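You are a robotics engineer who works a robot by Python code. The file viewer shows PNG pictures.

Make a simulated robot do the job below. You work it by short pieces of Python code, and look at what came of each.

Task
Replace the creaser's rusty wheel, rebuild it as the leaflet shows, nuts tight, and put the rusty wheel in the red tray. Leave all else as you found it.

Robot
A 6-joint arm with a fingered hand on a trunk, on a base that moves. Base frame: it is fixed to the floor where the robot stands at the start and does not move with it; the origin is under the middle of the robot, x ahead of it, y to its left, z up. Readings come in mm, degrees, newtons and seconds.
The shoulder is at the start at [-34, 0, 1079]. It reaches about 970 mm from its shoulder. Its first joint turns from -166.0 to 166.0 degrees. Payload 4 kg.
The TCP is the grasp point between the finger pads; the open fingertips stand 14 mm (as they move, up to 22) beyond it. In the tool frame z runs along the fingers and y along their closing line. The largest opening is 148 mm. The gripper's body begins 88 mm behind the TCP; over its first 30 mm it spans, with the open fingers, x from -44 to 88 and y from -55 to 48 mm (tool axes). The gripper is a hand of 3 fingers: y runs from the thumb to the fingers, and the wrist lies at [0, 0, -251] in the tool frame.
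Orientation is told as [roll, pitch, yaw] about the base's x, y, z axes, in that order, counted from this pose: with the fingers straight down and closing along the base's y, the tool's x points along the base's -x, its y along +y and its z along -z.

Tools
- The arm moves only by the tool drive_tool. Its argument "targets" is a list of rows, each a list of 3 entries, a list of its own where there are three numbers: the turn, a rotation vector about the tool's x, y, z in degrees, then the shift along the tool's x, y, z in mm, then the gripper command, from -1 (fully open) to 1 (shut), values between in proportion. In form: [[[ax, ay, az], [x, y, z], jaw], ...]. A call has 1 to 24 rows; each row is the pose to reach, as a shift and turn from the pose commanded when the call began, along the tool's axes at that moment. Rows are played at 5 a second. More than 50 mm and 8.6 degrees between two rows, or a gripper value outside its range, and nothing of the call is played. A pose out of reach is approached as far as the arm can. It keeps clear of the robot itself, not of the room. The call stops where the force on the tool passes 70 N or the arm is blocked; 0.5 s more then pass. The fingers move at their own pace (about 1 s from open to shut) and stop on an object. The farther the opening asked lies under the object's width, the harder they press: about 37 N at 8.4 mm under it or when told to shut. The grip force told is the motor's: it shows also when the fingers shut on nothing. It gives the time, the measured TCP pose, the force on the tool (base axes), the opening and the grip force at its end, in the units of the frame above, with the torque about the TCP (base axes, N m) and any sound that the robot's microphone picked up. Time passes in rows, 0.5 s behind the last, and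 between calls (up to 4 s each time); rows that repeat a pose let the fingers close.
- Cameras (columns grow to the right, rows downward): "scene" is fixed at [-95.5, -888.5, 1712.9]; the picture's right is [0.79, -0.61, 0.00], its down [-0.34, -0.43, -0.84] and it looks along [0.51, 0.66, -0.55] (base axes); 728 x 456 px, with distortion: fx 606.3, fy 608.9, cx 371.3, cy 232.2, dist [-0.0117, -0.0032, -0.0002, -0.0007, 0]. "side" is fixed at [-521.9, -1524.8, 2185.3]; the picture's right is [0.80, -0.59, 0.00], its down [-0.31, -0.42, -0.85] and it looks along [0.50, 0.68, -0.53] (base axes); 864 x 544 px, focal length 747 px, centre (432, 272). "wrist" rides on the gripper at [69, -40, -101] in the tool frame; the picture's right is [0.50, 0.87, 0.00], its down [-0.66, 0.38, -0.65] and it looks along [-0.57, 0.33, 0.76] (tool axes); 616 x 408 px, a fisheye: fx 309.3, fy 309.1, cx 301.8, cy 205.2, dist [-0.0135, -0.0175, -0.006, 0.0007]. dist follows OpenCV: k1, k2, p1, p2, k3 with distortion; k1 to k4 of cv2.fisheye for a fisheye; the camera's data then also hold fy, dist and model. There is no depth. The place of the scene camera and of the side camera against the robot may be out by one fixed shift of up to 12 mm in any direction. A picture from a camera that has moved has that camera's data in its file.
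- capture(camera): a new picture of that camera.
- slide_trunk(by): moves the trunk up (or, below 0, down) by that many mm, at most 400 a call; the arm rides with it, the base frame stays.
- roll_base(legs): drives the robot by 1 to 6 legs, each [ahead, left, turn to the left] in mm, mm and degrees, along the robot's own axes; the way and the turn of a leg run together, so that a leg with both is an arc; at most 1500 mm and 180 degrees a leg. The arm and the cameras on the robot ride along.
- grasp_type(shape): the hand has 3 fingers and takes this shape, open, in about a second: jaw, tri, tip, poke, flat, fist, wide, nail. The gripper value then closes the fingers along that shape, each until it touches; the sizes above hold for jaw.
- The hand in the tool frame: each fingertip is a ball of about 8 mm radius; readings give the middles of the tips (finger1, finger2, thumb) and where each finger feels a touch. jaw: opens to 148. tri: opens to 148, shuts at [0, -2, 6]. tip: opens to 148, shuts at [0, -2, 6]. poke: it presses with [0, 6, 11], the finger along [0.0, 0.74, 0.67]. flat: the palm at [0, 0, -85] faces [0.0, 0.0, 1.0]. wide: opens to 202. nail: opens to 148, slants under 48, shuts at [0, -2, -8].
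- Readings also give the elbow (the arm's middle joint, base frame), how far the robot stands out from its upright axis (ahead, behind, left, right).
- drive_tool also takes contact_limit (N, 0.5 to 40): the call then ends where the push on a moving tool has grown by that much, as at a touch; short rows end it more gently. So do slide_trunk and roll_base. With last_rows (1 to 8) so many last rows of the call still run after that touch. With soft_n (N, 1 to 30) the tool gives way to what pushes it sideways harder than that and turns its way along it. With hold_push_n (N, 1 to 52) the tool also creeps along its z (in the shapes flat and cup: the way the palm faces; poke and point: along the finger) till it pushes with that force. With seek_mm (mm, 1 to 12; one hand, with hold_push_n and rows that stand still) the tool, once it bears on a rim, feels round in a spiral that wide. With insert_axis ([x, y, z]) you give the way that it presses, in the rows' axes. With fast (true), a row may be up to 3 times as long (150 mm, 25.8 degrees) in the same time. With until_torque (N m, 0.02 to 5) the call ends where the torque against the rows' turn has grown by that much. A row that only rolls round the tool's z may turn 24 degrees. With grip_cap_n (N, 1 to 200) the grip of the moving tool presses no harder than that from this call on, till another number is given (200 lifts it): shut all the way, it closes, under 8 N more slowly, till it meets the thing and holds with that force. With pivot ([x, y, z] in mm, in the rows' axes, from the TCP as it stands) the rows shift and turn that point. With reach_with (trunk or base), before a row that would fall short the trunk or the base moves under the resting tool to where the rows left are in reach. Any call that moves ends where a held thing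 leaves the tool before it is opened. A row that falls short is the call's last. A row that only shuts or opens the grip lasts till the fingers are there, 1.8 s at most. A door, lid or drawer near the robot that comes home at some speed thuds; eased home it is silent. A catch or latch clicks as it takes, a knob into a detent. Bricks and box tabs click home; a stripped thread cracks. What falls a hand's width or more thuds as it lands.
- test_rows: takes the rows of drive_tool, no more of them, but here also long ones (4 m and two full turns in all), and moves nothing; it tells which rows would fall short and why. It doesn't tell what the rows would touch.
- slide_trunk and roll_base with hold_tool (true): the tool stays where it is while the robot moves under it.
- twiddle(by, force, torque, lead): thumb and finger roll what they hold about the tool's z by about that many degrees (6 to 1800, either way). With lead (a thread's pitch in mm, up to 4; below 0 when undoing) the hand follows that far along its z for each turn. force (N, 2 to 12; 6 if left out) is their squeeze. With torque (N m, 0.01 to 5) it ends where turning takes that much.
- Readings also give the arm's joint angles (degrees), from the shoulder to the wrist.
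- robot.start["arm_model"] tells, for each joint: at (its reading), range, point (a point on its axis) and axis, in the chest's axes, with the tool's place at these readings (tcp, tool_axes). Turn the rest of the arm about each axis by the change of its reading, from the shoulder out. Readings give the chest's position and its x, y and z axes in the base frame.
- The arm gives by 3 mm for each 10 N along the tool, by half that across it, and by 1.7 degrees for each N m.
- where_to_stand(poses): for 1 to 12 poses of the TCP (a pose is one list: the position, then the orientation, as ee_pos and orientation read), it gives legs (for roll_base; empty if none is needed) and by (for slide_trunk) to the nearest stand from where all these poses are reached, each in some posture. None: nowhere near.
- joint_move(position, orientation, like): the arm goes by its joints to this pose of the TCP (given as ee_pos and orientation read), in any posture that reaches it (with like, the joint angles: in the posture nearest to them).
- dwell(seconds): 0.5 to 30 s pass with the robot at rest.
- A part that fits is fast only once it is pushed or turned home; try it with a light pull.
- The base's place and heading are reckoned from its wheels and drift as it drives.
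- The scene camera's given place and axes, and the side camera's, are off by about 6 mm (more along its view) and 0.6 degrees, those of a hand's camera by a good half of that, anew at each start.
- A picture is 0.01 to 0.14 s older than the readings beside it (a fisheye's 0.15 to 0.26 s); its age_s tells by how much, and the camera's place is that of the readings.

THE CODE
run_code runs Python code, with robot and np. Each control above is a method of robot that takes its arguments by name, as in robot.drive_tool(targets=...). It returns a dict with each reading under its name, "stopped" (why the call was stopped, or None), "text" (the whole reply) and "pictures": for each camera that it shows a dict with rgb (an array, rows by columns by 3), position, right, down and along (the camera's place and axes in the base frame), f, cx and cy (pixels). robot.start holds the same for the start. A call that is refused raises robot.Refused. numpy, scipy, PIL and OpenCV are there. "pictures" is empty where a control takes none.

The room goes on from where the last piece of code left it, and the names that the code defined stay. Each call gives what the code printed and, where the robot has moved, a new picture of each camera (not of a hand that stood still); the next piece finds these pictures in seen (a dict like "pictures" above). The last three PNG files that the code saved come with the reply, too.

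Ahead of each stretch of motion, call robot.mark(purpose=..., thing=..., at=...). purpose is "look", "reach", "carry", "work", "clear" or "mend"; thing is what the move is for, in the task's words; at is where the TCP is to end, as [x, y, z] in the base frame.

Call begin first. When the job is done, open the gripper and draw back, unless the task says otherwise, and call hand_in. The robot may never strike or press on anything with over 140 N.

Request:
begin()

```text
The code runs in /workdir/runs/start0.
clock: 0.0
ee_pos: [229.4, -350.3, 1116.9]
orientation: [0.1, 0.0, 0.0]
force: [-0.3, 0.2, 0.8]
torque: [0.04, -0.03, -0.03]
grip_width: 148.1
grip_force: 0.0
shape: jaw
fingertips: [[71.1, 41.6, 5.6], [-70.8, 41.2, 6.0], [0.1, -81.9, 5.9]]
joint angles: [59.0, 4.0, 0.0, 99.4, 8.6, 71.9, -151.3]
elbow: [60.0, -54.3, 1441.2]
trunk travel left (down, up): [-232.0, 85.0]
robot x, y, heading: [-1.3, -0.1, 0.1]
stands out: [311.0, 300.0, 369.0, 441.0]
chest position: [-63.2, 0.6, 1084.6]
chest axes: [[0.9862, 0.0, -0.1653], [0.0, 1.0, 0.0], [0.1653, 0.0, 0.9862]]
at 0 s; pictures: scene, wrist, side
```

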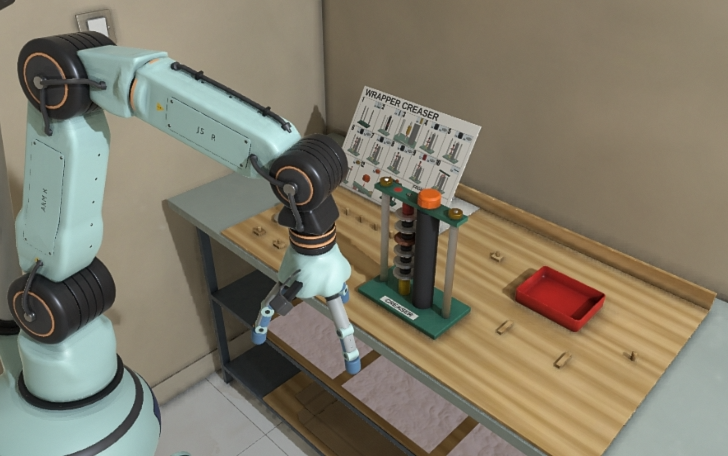

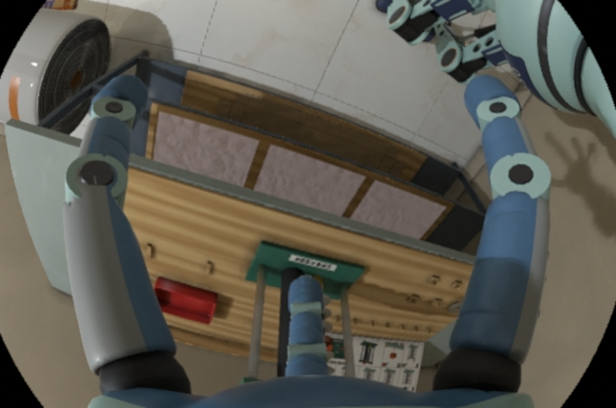

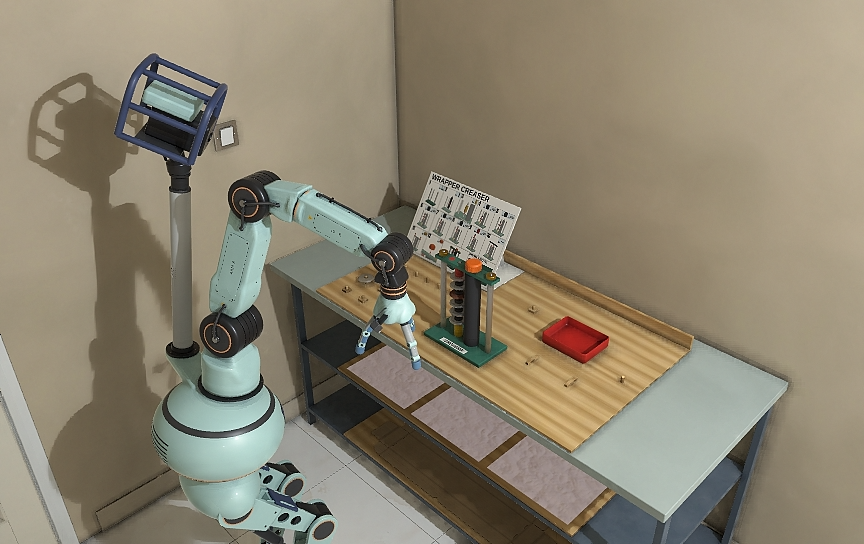

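```python
import os, json
from PIL import Image
print(os.getcwd(), os.listdir('.'))
print({k:v for k,v in robot.start.items() if k not in('pictures','text')})
for k,p in robot.start['pictures'].items():
    print(k,{a:b for a,b in p.items() if a!='rgb'})
def crop(rgb,box,s,name):
    im=Image.fromarray(rgb).crop(box)
    im=im.resize((int(im.width*s),int(im.height*s)),Image.LANCZOS); im.save(name)
P=robot.start['pictures']
crop(P['scene']['rgb'],(330,75,500,235),6,'a.png')
crop(P['scene']['rgb'],(340,160,490,345),6,'b.png')
crop(P['side']['rgb'],(400,160,540,290),7,'c.png')
```

```text
/workdir/runs/start0 ['now.json', '.link', '.new', '.mark', '.shown', 'printed.txt', 'pics']
{'stopped': None, 'clock': 0.0, 'ee_pos': [229.4, -350.3, 1116.9], 'orientation': [0.1, 0.0, 0.0], 'force': [-0.3, 0.2, 0.8], 'torque': [0.04, -0.03, -0.03], 'grip_width': 148.1, 'grip_force': 0.0, 'shape': 'jaw', 'fingertips': [[71.1, 41.6, 5.6], [-70.8, 41.2, 6.0], [0.1, -81.9, 5.9]], 'joint angles': [59.0, 4.0, 0.0, 99.4, 8.6, 71.9, -151.3], 'elbow': [60.0, -54.3, 1441.2], 'trunk travel left (down, up)': [-232.0, 85.0], 'robot x, y, heading': [-1.3, -0.1, 0.1], 'stands out': [311.0, 300.0, 369.0, 441.0], 'chest position': [-63.2, 0.6, 1084.6], 'chest axes': [[0.9862, 0.0, -0.1653], [0.0, 1.0, 0.0], [0.1653, 0.0, 0.9862]], 'arm_model': {'at': [58.97, 3.95, 0.0, 99.38, 8.57, 71.91, -151.31], 'range': [[-164.0, 164.0], [-84.0, 118.0], [0.0, 0.0], [2.0, 147.0], [-164.0, 164.0], [-115.0, 115.0], [-172.0, 172.0]], 'point': [[30.0, 0.0, -167.5], [30.0, 0.0, 0.0], [34.0, -6.6, 112.1], [62.9, -54.6, 370.9], [122.8, -154.4, 382.4], [240.7, -350.3, 328.2], [252.3, -350.3, 259.1]], 'axis': [[0.0, 0.0, -1.0], [0.8569, 0.5154, 0.0], [0.0, 0.0, 0.0], [0.8569, 0.5154, 0.0], [0.5015, -0.8338, -0.2307], [0.8651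, 0.4802, 0.1449], [0.1653, -0.0001, -0.9862]], 'slides': [False, False, False, False, False, False, False], 'tcp': [282.1, -350.3, 80.9], 'tool_axes': [[-0.9862, -0.0002, -0.1653], [-0.0001, 1.0, -0.0001], [0.1653, -0.0001, -0.9862]]}}
scene {'position': array([ -95.5, -888.5, 1712.9]), 'right': array([ 0.7906, -0.6123,  0.    ]), 'down': array([-0.3351, -0.4326, -0.837 ]), 'along': array([ 0.5125,  0.6617, -0.5472]), 'f': 606.3, 'cx': 371.3, 'cy': 232.2, 'fy': 608.9, 'dist': array([-0.0117, -0.0032, -0.0002, -0.0007,  0.    ]), 'model': 'radial', 'age_s': 0.129}
wrist {'position': array([ 159.6, -389.7, 1217. ]), 'right': array([-5.005e-01,  8.657e-01,  3.000e-04]), 'down': array([0.6548, 0.3784, 0.6543]), 'along': array([ 0.5663,  0.3277, -0.7563]), 'f': 309.3, 'cx': 301.8, 'cy': 205.2, 'fy': 309.1, 'dist': array([-0.0135, -0.0175, -0.006 ,  0.0007]), 'model': 'fisheye', 'age_s': 0.233}
side {'position': array([ -521.9, -1524.8,  2185.3]), 'right': array([ 0.8049, -0.5934,  0.    ]), 'down': array([-0.3119, -0.423 , -0.8508]), 'along': array([ 0.5049,  0.6848, -0.5255]), 'f': 747.3, 'cx': 432.0, 'cy': 272.0, 'age_s': 0.113}
at 0 s; pictures: a.png, b.png, c.png
```

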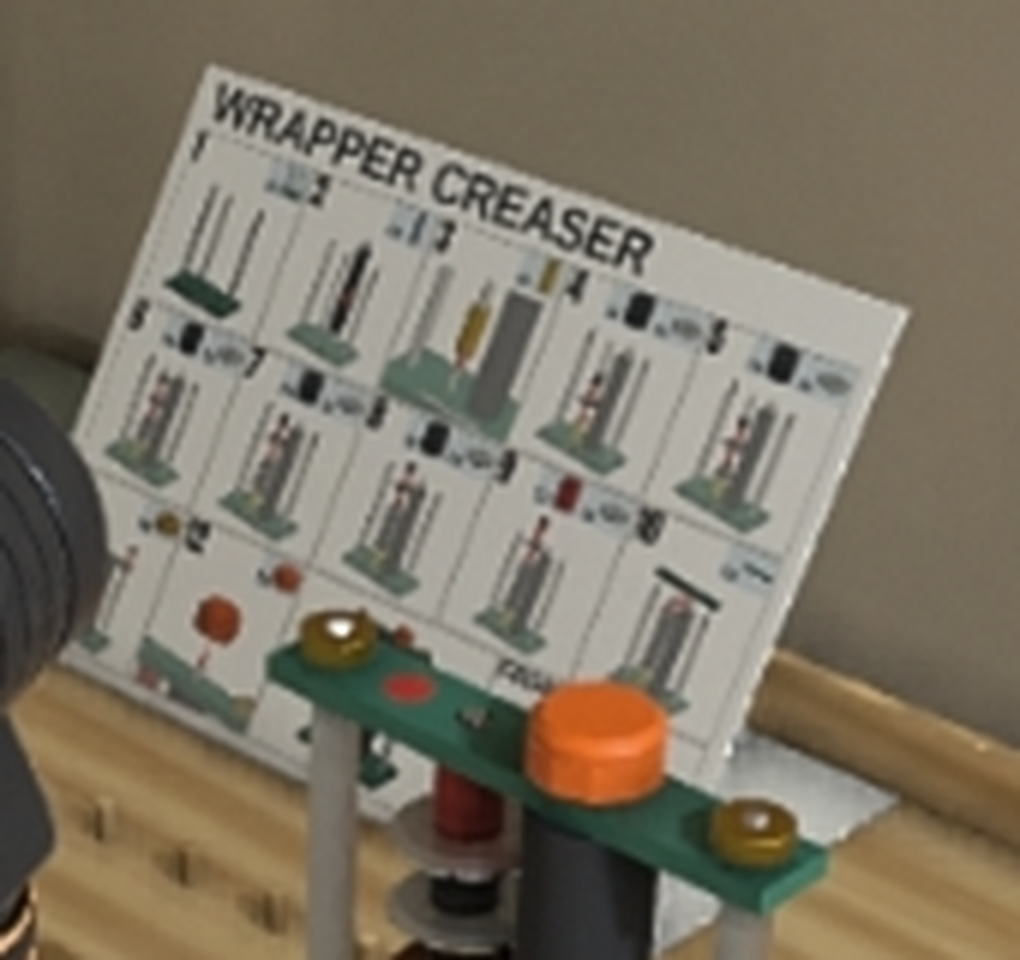

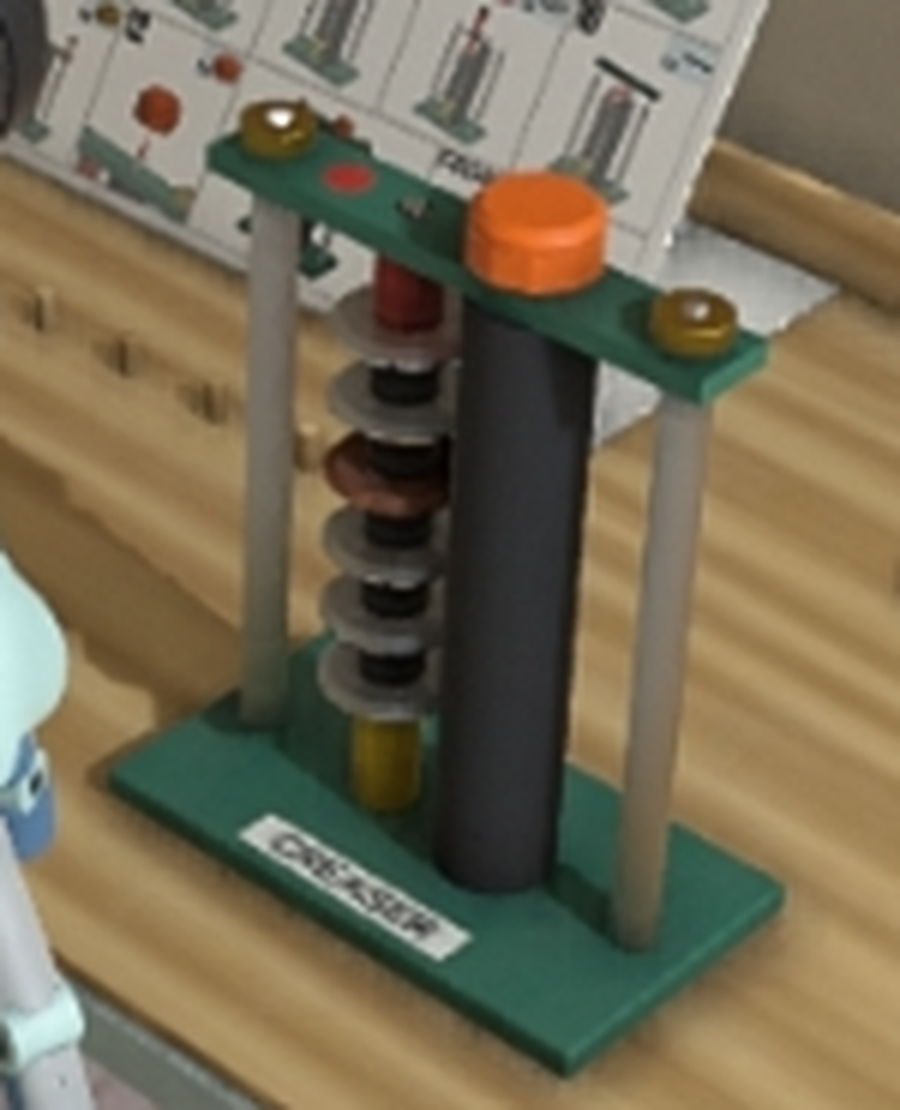

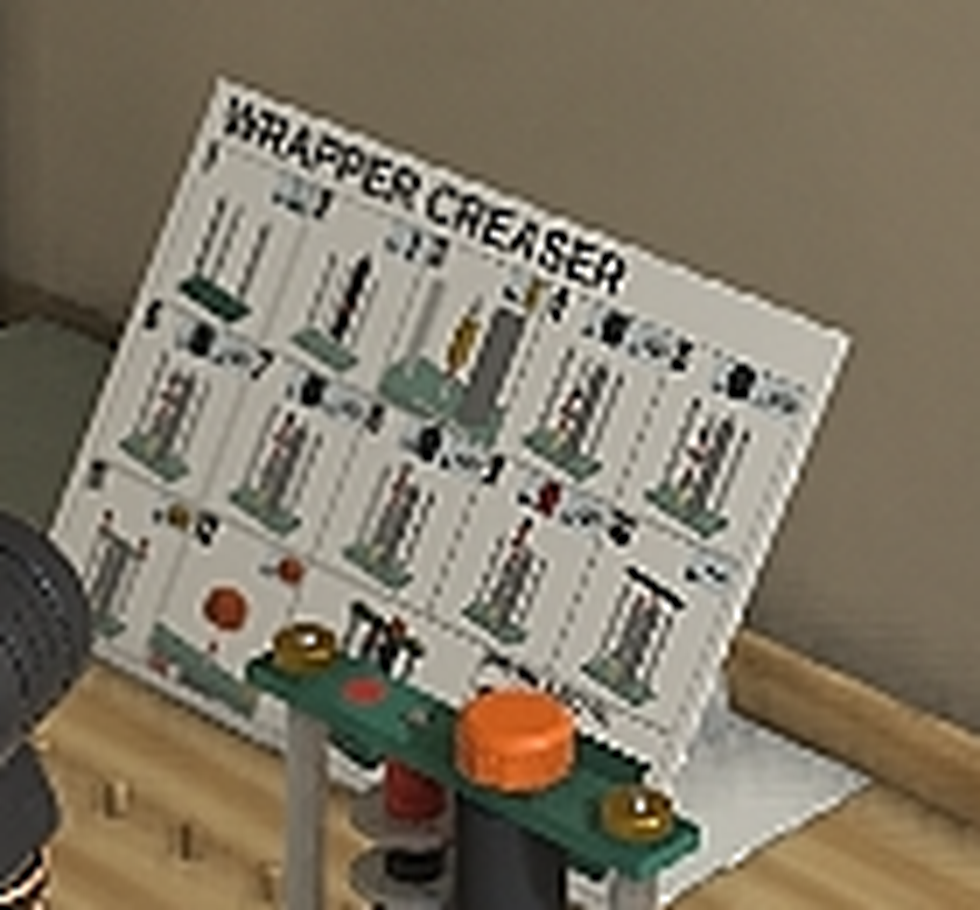

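```python
crop(P['side']['rgb'],(310,240,450,330),7,'a.png')
crop(P['scene']['rgb'],(470,230,670,390),5,'b.png')
crop(P['wrist']['rgb'],(230,230,490,408),4,'c.png')
```

```text
at 0 s; pictures: a.png, b.png, c.png
```

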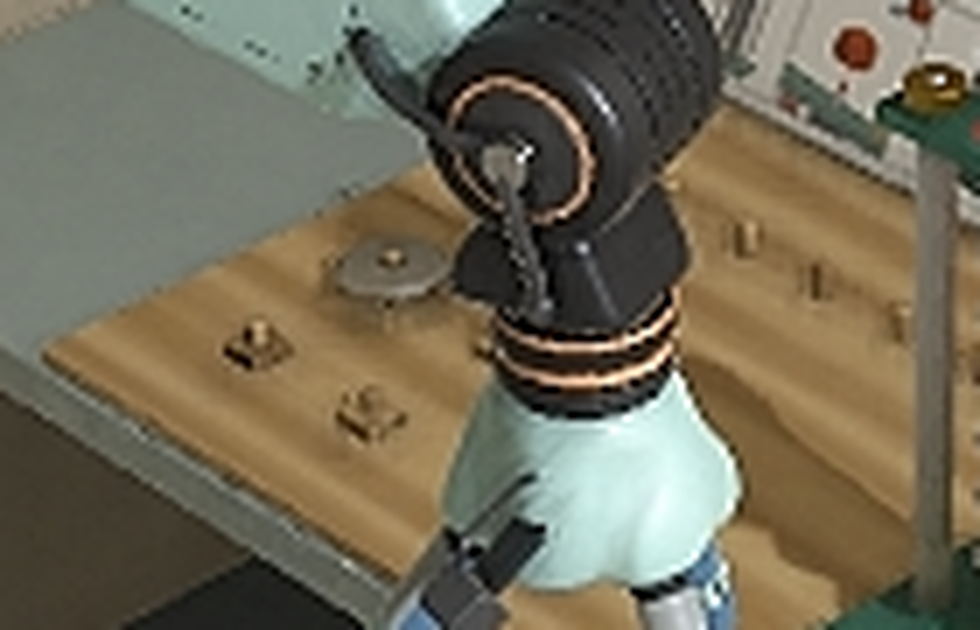

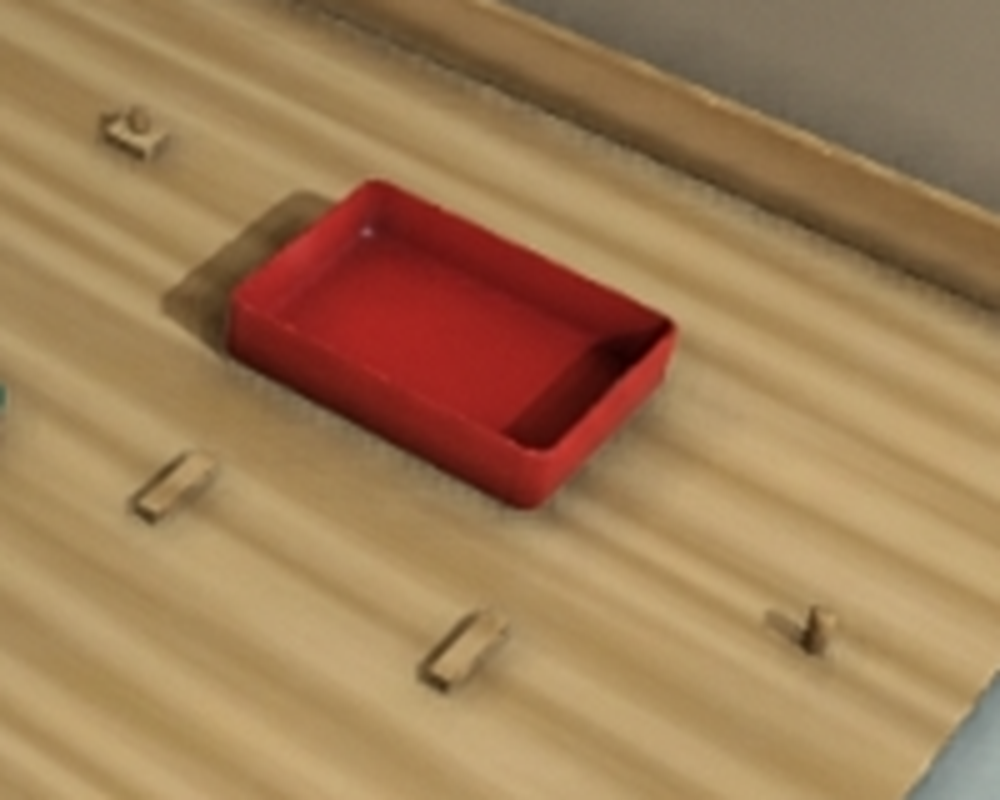

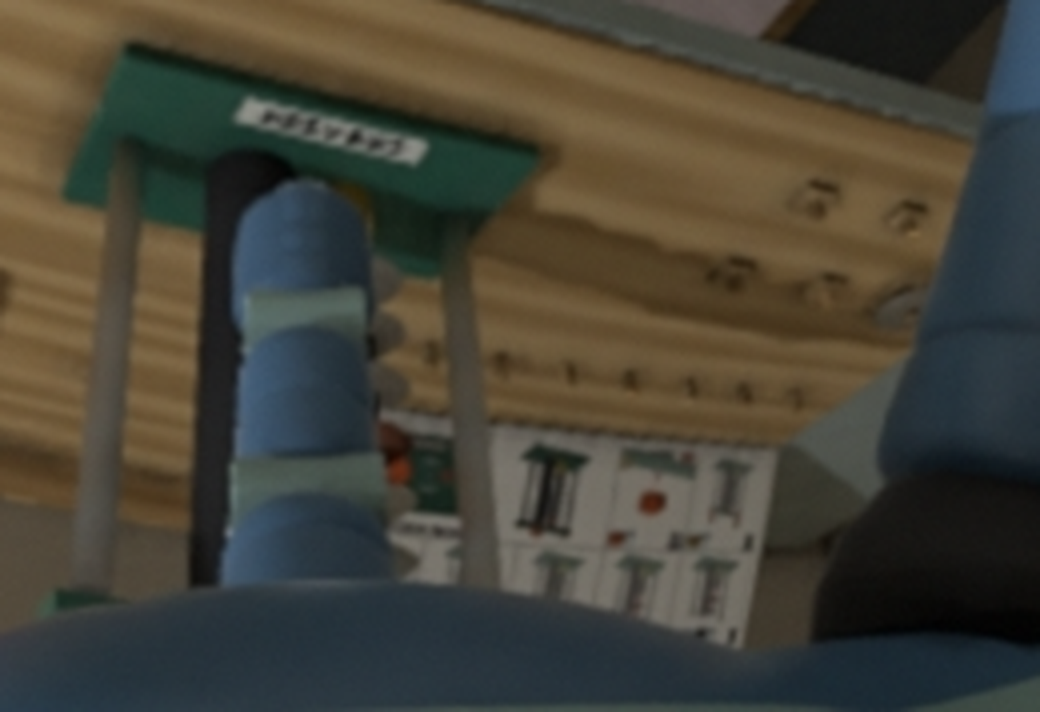

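```python
import cv2
from scipy.spatial.transform import Rotation as Rot
from scipy.optimize import least_squares
def camK(c): return np.array([[c['f'],0,c['cx']],[0,c.get('fy',c['f']),c['cy']],[0,0,1.]])
def camR(c):
    M=np.array([c['right'],c['down'],c['along']],float)
    u,s,vt=np.linalg.svd(M); return u@vt
def proj(c,X):
    X=np.atleast_2d(np.array(X,float)); Y=(X-c['position'])@camR(c).T
    m=c.get('model')
    if m=='fisheye':
        r=np.hypot(Y[:,0],Y[:,1]); th=np.arctan2(r,Y[:,2]); k=c['dist']
        td=th*(1+k[0]*th**2+k[1]*th**4+k[2]*th**6+k[3]*th**8)
        s=td/np.maximum(r,1e-9)
        return np.c_[c['f']*Y[:,0]*s+c['cx'],c['fy']*Y[:,1]*s+c['cy']]
    d=np.array(c.get('dist',np.zeros(5)),float)
    return cv2.projectPoints(Y.reshape(-1,1,3),np.zeros(3),np.zeros(3),camK(c),d)[0].reshape(-1,2)
def ray(c,uv):
    uv=np.array(uv,float).reshape(-1,1,2)
    if c.get('model')=='fisheye':
        x=(uv[0,0,0]-c['cx'])/c['f']; y=(uv[0,0,1]-c['cy'])/c['fy']; td=np.hypot(x,y); k=c['dist']; th=td
        for i in range(30):
            th=td/(1+k[0]*th**2+k[1]*th**4+k[2]*th**6+k[3]*th**8)
        v=np.array([np.sin(th)*x/max(td,1e-9),np.sin(th)*y/max(td,1e-9),np.cos(th)])
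    else:
        p=cv2.undistortPoints(uv,camK(c),np.array(c.get('dist',np.zeros(5)),float)).ravel()
        v=np.array([p[0],p[1],1.]); v/=np.linalg.norm(v)
    return camR(c).T@v
def onz(c,uv,z):
    d=ray(c,uv); return c['position']+d*(z-c['position'][2])/d[2]
def tri(obs):
    A=np.zeros((3,3));b=np.zeros(3)
    for c,uv in obs:
        d=ray(c,uv);M=np.eye(3)-np.outer(d,d);A+=M;b+=M@c['position']
    X=np.linalg.solve(A,b)
    return X,[np.round(proj(c,X)[0]-uv,1) for c,uv in obs]
np.set_printoptions(precision=1,suppress=True)
S=P['scene'];D=P['side'];W0=P['wrist']
# base plate top corners
def sb(x,y): return (340+x/6-.5,160+y/6-.5)
def wc(x,y): return (230+x/4-.5,230+y/4-.5)
print('front-left',tri([(S,sb(110,772)),(W0,wc(541,152))]))
print('front-right',tri([(S,sb(568,1052)),(W0,wc(128,52))]))
print('back-right',tri([(S,sb(785,888)),(W0,wc(64,195))]))
crop(D['rgb'],(410,240,530,380),7,'a.png')
crop(S['rgb'],(210,180,400,290),6,'b.png')
crop(W0['rgb'],(130,230,300,370),6,'c.png')
```

```text
front-left (array([573. ,  22.5, 800.3]), [array([1.2, 5.4]), array([2.5, 5. ])])
front-right (array([ 569.2, -237.8,  844. ]), [array([-1.1,  6.2]), array([0.4, 6.9])])
back-right (array([ 702.9, -214.8,  833.7]), [array([0.1, 5.2]), array([1.2, 5. ])])
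at 0 s; pictures: a.png, b.png, c.png
```

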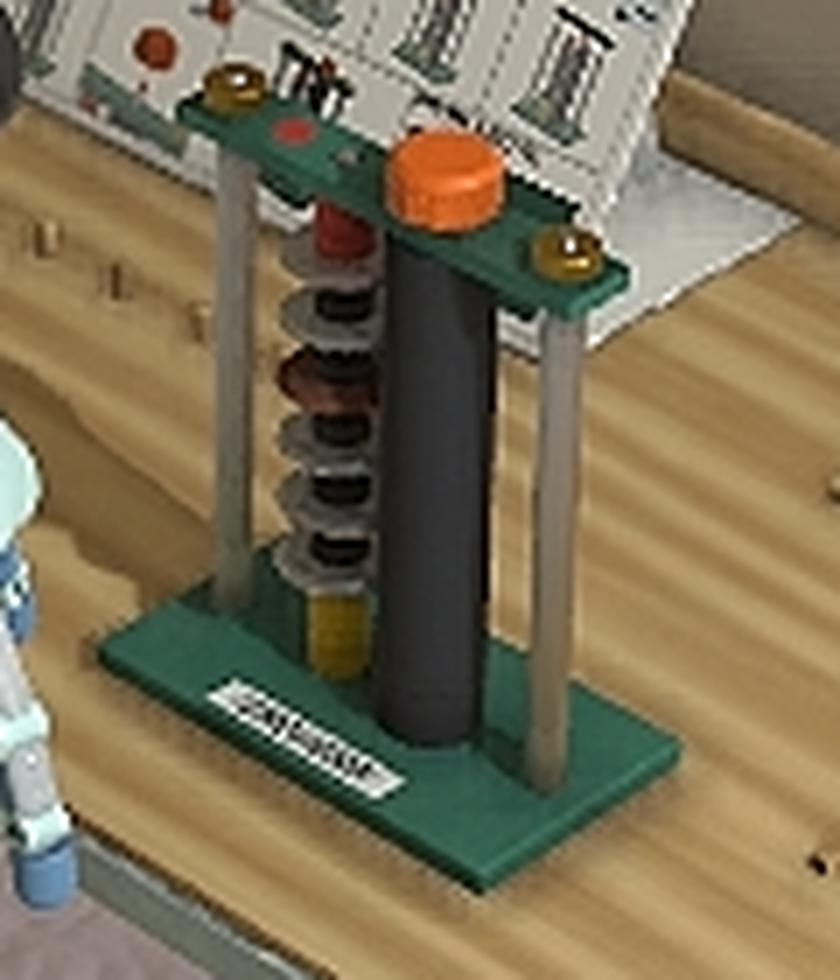

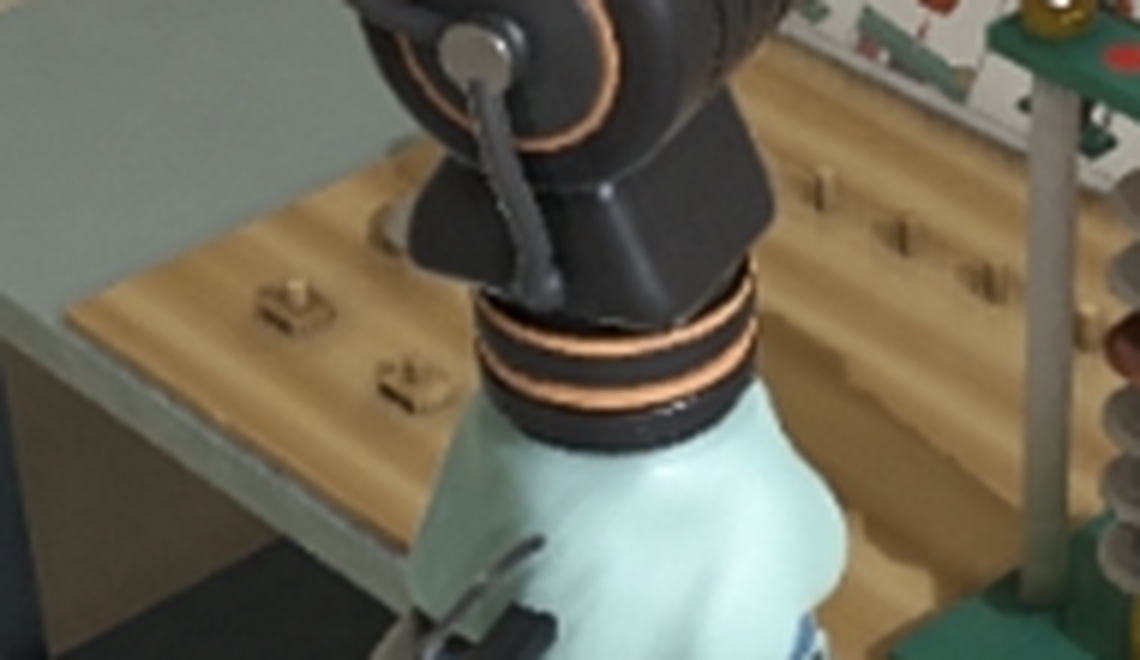

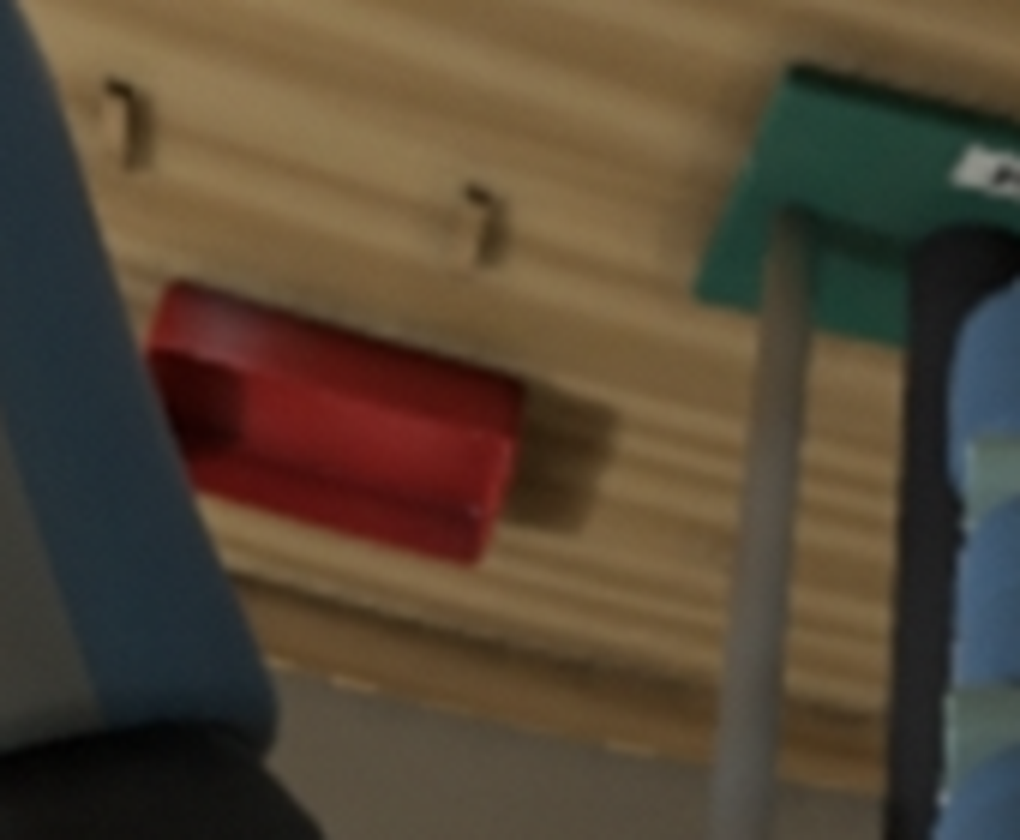

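```python
from PIL import ImageDraw
R0=np.diag([-1.,1,-1])
def Rof(o): return Rot.from_euler('xyz',o,degrees=True).as_matrix()@R0
def tips(r):
    return np.array(r['ee_pos'])+np.array(r['fingertips'])@Rof(r['orientation']).T
def show(c,box,s,name,pts=None,lines=None,rad=None,gamma=1.0,grid=False):
    rgb=c['rgb']
    if gamma!=1.0: rgb=(255*(rgb/255.)**gamma).astype(np.uint8)
    im=Image.fromarray(rgb).crop(box); im=im.resize((int(im.width*s),int(im.height*s)),Image.BICUBIC)
    d=ImageDraw.Draw(im)
    f=lambda uv:((uv[0]+.5-box[0])*s,(uv[1]+.5-box[1])*s)
    if pts is not None:
        for X in pts:
            u=f(proj(c,X)[0]); d.line([u[0]-5,u[1],u[0]+5,u[1]],fill=(255,0,255)); d.line([u[0],u[1]-5,u[0],u[1]+5],fill=(255,0,255))
            if rad:
                rr=rad*c['f']/np.linalg.norm(X-c['position'])*s; d.ellipse([u[0]-rr,u[1]-rr,u[0]+rr,u[1]+rr],outline=(255,255,0))
    if lines is not None:
        for L in lines:
            d.line([f(u) for u in proj(c,L)],fill=(0,255,255))
    if grid:
        for x in range((box[0]+9)//10*10,box[2],10):
            u=f((x,0))[0]; d.line([u,0,u,6],fill=(255,255,0)); d.text((u-8,8),str(x),fill=(255,255,0))
        for y in range((box[1]+9)//10*10,box[3],10):
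            v=f((0,y))[1]; d.line([0,v,6,v],fill=(255,255,0)); d.text((8,v-5),str(y),fill=(255,255,0))
    im.save(name); return im
T=tips(robot.start); print(T)
show(S,(240,240,380,390),6,'a.png',pts=T,rad=8,grid=True)
show(D,(345,285,435,380),9,'b.png',pts=T,rad=8,grid=True)
show(W0,(0,0,616,408),2,'c.png',pts=T,rad=8)
```

```text
[[ 158.3 -308.7 1111.4]
 [ 300.2 -309.1 1111. ]
 [ 229.3 -432.2 1110.9]]
at 0 s; pictures: a.png, b.png, c.png
```

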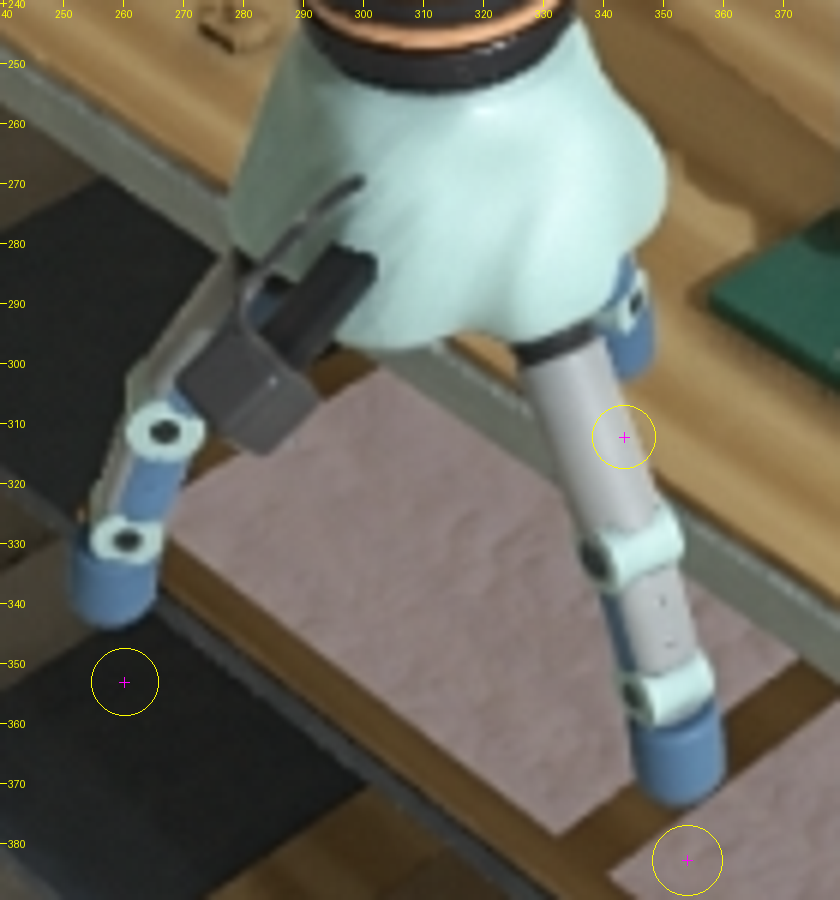

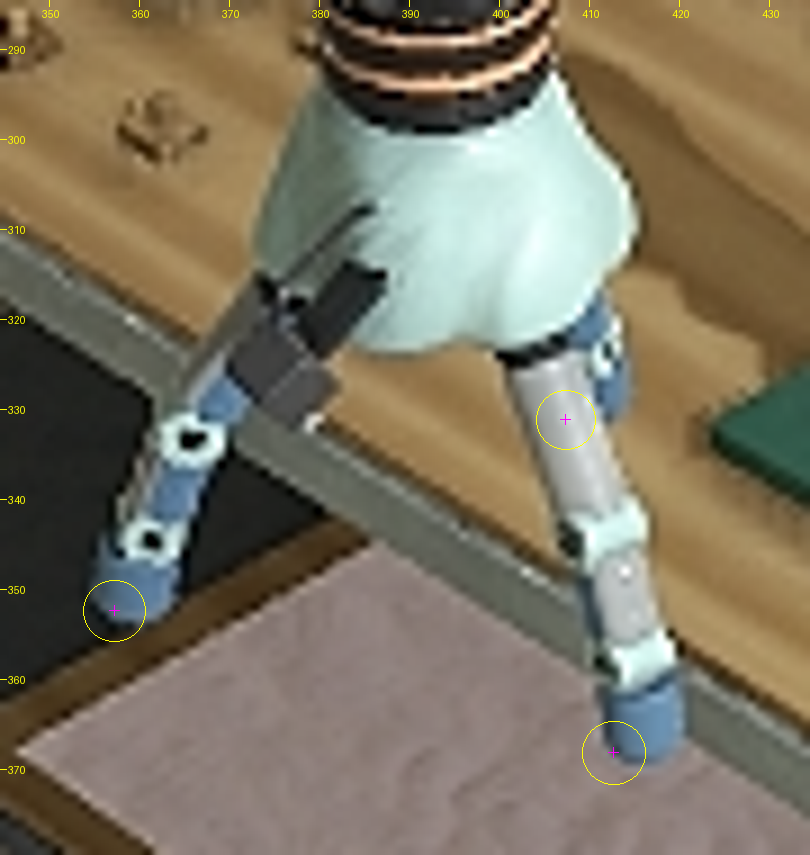

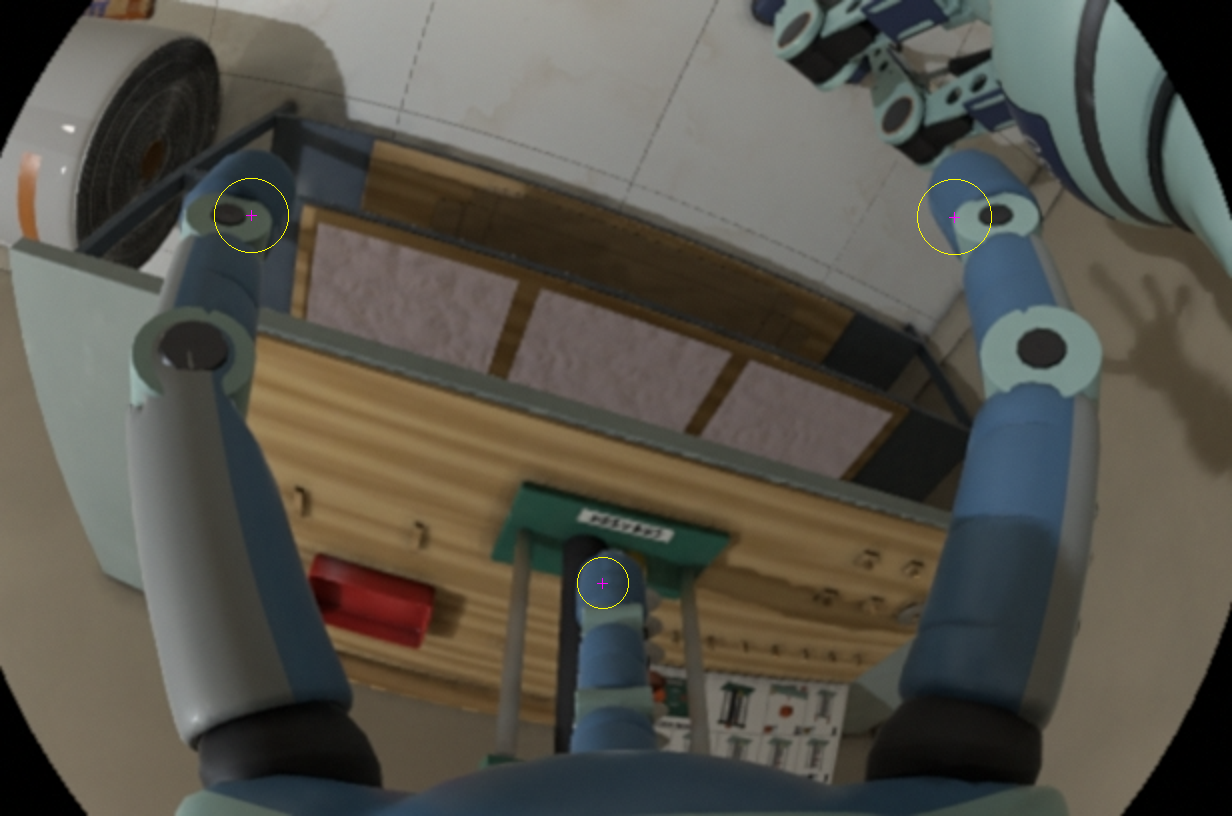

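```python
def db(x,y): return (410+x/7-.5,240+y/7-.5)
def wc2(x,y): return (130+x/6-.5,230+y/6-.5)
def sr(x,y): return (470+x/5-.5,230+y/5-.5)
def sl(x,y): return (210+x/6-.5,180+y/6-.5)
def dl(x,y): return (310+x/7-.5,240+y/7-.5)
W0['Rt']=Rof(robot.start['orientation']); W0['name']='wrist'; S['name']='scene'; D['name']='side'
CAL={'scene':np.zeros(6),'side':np.zeros(6),'wrist':np.zeros(6)}
def corr(c,cal=None):
    p=(cal or CAL)[c['name']]; R=camR(c)
    R2=Rot.from_rotvec(np.radians(p[3:])).as_matrix()@R
    d=dict(c); d['right'],d['down'],d['along']=R2
    d['position']=c['position']+(R.T@p[:3] if c['name']=='wrist' else p[:3])
    return d
OBS=[] # (cam, name, uv, sigma)
FIX={'t1':T[0],'t2':T[1],'t3':T[2]}
def add(c,n,uv,s=0.7): OBS.append((c,n,np.array(uv,float),s))
add(S,'t1',(258.2,337.5),1);add(S,'t3',(352.6,367),1);add(S,'t2',(344,296.3),1.5)
add(D,'t1',(359.5,349.5),1);add(D,'t3',(416,365),1);add(D,'t2',(410.8,327.5),1.5)
add(W0,'t1',(487,98),4);add(W0,'t3',(122.5,98),4);add(W0,'t2',(305.5,291),3)
for n,s,d,w in [('bFL',sb(110,772),db(100,652),wc(541,152)),('bFR',sb(568,1052),db(482,876),wc(128,52)),('bBR',sb(785,888),db(683,745),wc(64,195)),
  ('knobtop',sb(537,210),db(445,160),None),('studL',sb(281,118),db(239,77),None),('studR',sb(698,310),db(570,245),None),('spin',sb(418,205),db(347,157),None),
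  ('barFR',sb(702,385),db(570,305),wc(52,598)),('barFL',sb(208,150),db(179,107),None),('barBR',sb(767,342),db(629,270),None),
  ('padA',sl(296,292),dl(259,330),wc(907,222)),('padB',sl(414,368),dl(372,395),wc(818,205)),
  ('rest1',sr(175,480),(531.5,360),wc2(482,228)),('rest2',sr(466,645),(570.5,381.3),wc2(118,125)),
  ('trayBL',sr(375,180),(568,316.3),wc2(478,565)),('trayFL',sr(232,297),(543,331),wc2(515,437)),
  ('boardFL',sl(66,315),dl(42,352),None),('leafTL',(330+209/6-.5,75+65/6-.5),(400+219/7-.5,160+77/7-.5),None),('leafTR',(330+910/6-.5,75+310/6-.5),(400+850/7-.5,160+337/7-.5),None)]:
    add(S,n,s);add(D,n,d)
    if w: add(W0,n,w,1.0)
def BA(extra=None,verbose=True):
    global CAL,PT
    names=sorted({n for c,n,u,s in OBS if n not in FIX})
    X0=np.array([PT[n] if n in PT else tri([(corr(c),u) for c,m,u,s in OBS if m==n])[0] for n in names])
    def unpack(x):
        cal={'scene':x[0:6].copy(),'side':x[6:12].copy(),'wrist':x[12:18]}
        cal['scene'][:3]+=x[18:21];cal['side'][:3]+=x[18:21]
        pts=dict(FIX);pts.update(zip(names,x[21:].reshape(-1,3)));return cal,pts
    cams={id(c):c for c,n,u,s in OBS}
    def res(x):
        cal,pts=unpack(x);r=[x[0:3]/5,x[3:6]/.5,x[6:9]/5,x[9:12]/.5,x[12:15]/2.5,x[15:18]/.3,x[18:21]/6]
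        for k,c in cams.items():
            o=[q for q in OBS if id(q[0])==k]
            r.append(((proj(corr(c,cal),[pts[q[1]] for q in o])-np.array([q[2] for q in o]))/np.array([q[3] for q in o])[:,None]).ravel())
        if extra: r.append(np.array(extra(pts)))
        return np.concatenate(r)
    so=least_squares(res,np.r_[np.zeros(21),X0.ravel()],loss='soft_l1',f_scale=2)
    CAL,PT=unpack(so.x); cov=np.linalg.pinv(so.jac.T@so.jac); sd=np.sqrt(np.diag(cov))
    if verbose:
        for k in CAL: print(k,np.round(CAL[k],2).tolist())
        for i,n in enumerate(names): print(n,PT[n],'+-',sd[21+3*i:24+3*i],' res',[round(float(np.linalg.norm(proj(corr(c),PT[n])[0]-u)),1) for c,m,u,s in OBS if m==n])
PT={}
def ex(p): return [(p['bFL'][2]-p['bFR'][2])/.5,(p['bBR'][2]-p['bFR'][2])/.5,(p['studL'][2]-p['studR'][2])/.5,(p['barFL'][2]-p['barFR'][2])/.5,(p['barBR'][2]-p['barFR'][2])/.5,
   (p['padA'][2]-p['padB'][2])/1,(p['rest1'][2]-p['rest2'][2])/1,(p['trayBL'][2]-p['trayFL'][2])/1,(p['leafTL'][2]-p['leafTR'][2])/1,(p['rest1'][2]-p['bFR'][2])/5,(p['boardFL'][2]+10-p['bFR'][2])/5,(p['padA'][2]-10-p['bFR'][2])/6,(p['spin'][2]-p['barFR'][2])/5,(p['studR'][2]-p['barFR'][2]-14)/5,(p['knobtop'][2]-p['barFR'][2]-25)/8]
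BA(ex)
```

```text
scene [-6.81, 2.06, -17.23, 0.42, -0.47, 0.53]
side [-6.84, 3.62, -5.75, 0.08, -0.02, 0.08]
wrist [-6.7, 1.76, 4.0, -0.01, -1.98, -0.47]
bBR [ 745.  -187.1  779.2] +- [7.7 7.  7.7]  res [0.5, 0.6, 1.2]
bFL [579.2  26.3 779.1] +- [6.6 8.7 7.7]  res [0.5, 1.1, 6.1]
bFR [ 614.8 -205.4  779.1] +- [6.4 6.6 7.7]  res [0.4, 0.5, 1.1]
barBR [ 669.5 -213.  1067. ] +- [5.1 4.6 3.9]  res [0.2, 0.3]
barFL [ 601.5   -3.8 1067. ] +- [5.1 5.8 3.9]  res [0.1, 0.2]
barFR [ 634.5 -218.1 1067. ] +- [4.9 4.3 3.8]  res [0.3, 0.3, 0.9]
boardFL [430.8 456.2 769.1] +- [ 7.3 14.4  9. ]  res [0.2, 0.3]
knobtop [ 638.9 -133.2 1090.1] +- [10.  10.5  8.3]  res [0.2, 0.3]
leafTL [ 956.5  498.1 1060.6] +- [18.  23.8 12.2]  res [0.3, 0.3]
leafTR [1020.2   83.  1060.6] +- [18.7 17.6 12.2]  res [0.1, 0.1]
padA [518.5 394.  779.4] +- [ 9.1 16.2 10.7]  res [0.8, 0.1, 7.2]
padB [530.9 309.3 779.3] +- [ 9.1 15.1 10.8]  res [0.9, 0.6, 11.0]
rest1 [ 758.9 -278.5  779.9] +- [7.  6.  7.1]  res [0.6, 0.8, 1.5]
rest2 [ 779.5 -422.2  780.2] +- [7.1 5.2 7.1]  res [0.6, 0.6, 1.9]
spin [ 634.2  -78.4 1067.7] +- [7.5 8.2 6.2]  res [0.3, 0.3]
studL [ 622.5  -18.1 1079.9] +- [7.5 8.7 6.1]  res [0.2, 0.3]
studR [ 649.3 -199.8 1079.9] +- [7.4 7.1 6.1]  res [0.2, 0.2]
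trayBL [ 980.3 -207.3  806.2] +- [10.   7.7  8.2]  res [0.4, 0.6, 2.3]
trayFL [ 855.  -224.6  806.3] +- [8.9 7.3 8.1]  res [0.9, 1.2, 0.5]
at 0 s; pictures: none, as the robot has not moved
```

```python
OBS[:]=[o for o in OBS if not(o[0] is W0 and o[1] in('padA','padB'))]
BA(ex)
pts=[PT[n] for n in PT]
show(corr(W0),(110,200,500,408),3.5,'a.png',pts=pts)
show(corr(S),(200,70,728,456),2.5,'b.png',pts=pts)
```

```text
scene [-8.07, -7.19, -7.93, 0.54, -0.25, 0.35]
side [-1.85, 0.11, -7.48, 0.01, 0.16, -0.12]
wrist [-1.61, 2.23, 4.46, -0.07, 0.0, -0.08]
bBR [ 712.3 -216.4  813.2] +- [5.9 4.3 5.4]  res [0.2, 0.2, 0.8]
bFL [551.5 -10.  813.2] +- [5.  5.8 5.5]  res [0.3, 0.7, 0.6]
bFR [ 586.9 -233.4  813.2] +- [4.9 4.  5.4]  res [0.5, 0.1, 0.8]
barBR [ 661.3 -222.2 1075.3] +- [4.7 3.8 3.3]  res [0.1, 0.1]
barFL [ 594.2  -13.  1075.3] +- [4.8 5.  3.3]  res [0.1, 0.1]
barFR [ 625.7 -228.6 1075.3] +- [4.5 3.3 3.3]  res [0.3, 0.2, 0.7]
boardFL [408.6 413.2 802.8] +- [ 6.3 11.3  7.3]  res [0.2, 0.2]
knobtop [ 629.4 -144.4 1099.8] +- [ 9.7 10.1  8. ]  res [0.1, 0.1]
leafTL [ 944.7  484.1 1070. ] +- [18.4 24.3 12.6]  res [0.4, 0.4]
leafTR [1006.5   69.8 1070. ] +- [19.2 18.  12.6]  res [0.2, 0.3]
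padA [485.8 338.5 823.8] +- [ 7.1 11.7  8. ]  res [0.1, 0.1]
padB [497.9 257.  823.9] +- [ 7.  10.9  8. ]  res [0.4, 0.5]
rest1 [ 732.1 -300.4  807.8] +- [5.3 3.6 4.9]  res [0.4, 1.1, 1.1]
rest2 [ 752.9 -440.1  808. ] +- [5.3 3.1 4.8]  res [0.4, 0.2, 0.6]
spin [ 626.1  -88.2 1076.2] +- [7.3 7.8 5.9]  res [0.4, 0.5]
studL [ 613.7  -29.1 1089.3] +- [7.2 8.1 5.7]  res [0.2, 0.3]
studR [ 640.1 -210.3 1089.3] +- [7.1 6.5 5.7]  res [0.1, 0.1]
trayBL [ 944.6 -233.7  835.5] +- [7.5 4.6 5.7]  res [0.3, 0.6, 1.3]
trayFL [ 822.7 -250.3  835.6] +- [6.6 4.3 5.7]  res [0.7, 1.3, 0.3]
at 0 s; pictures: a.png, b.png
```

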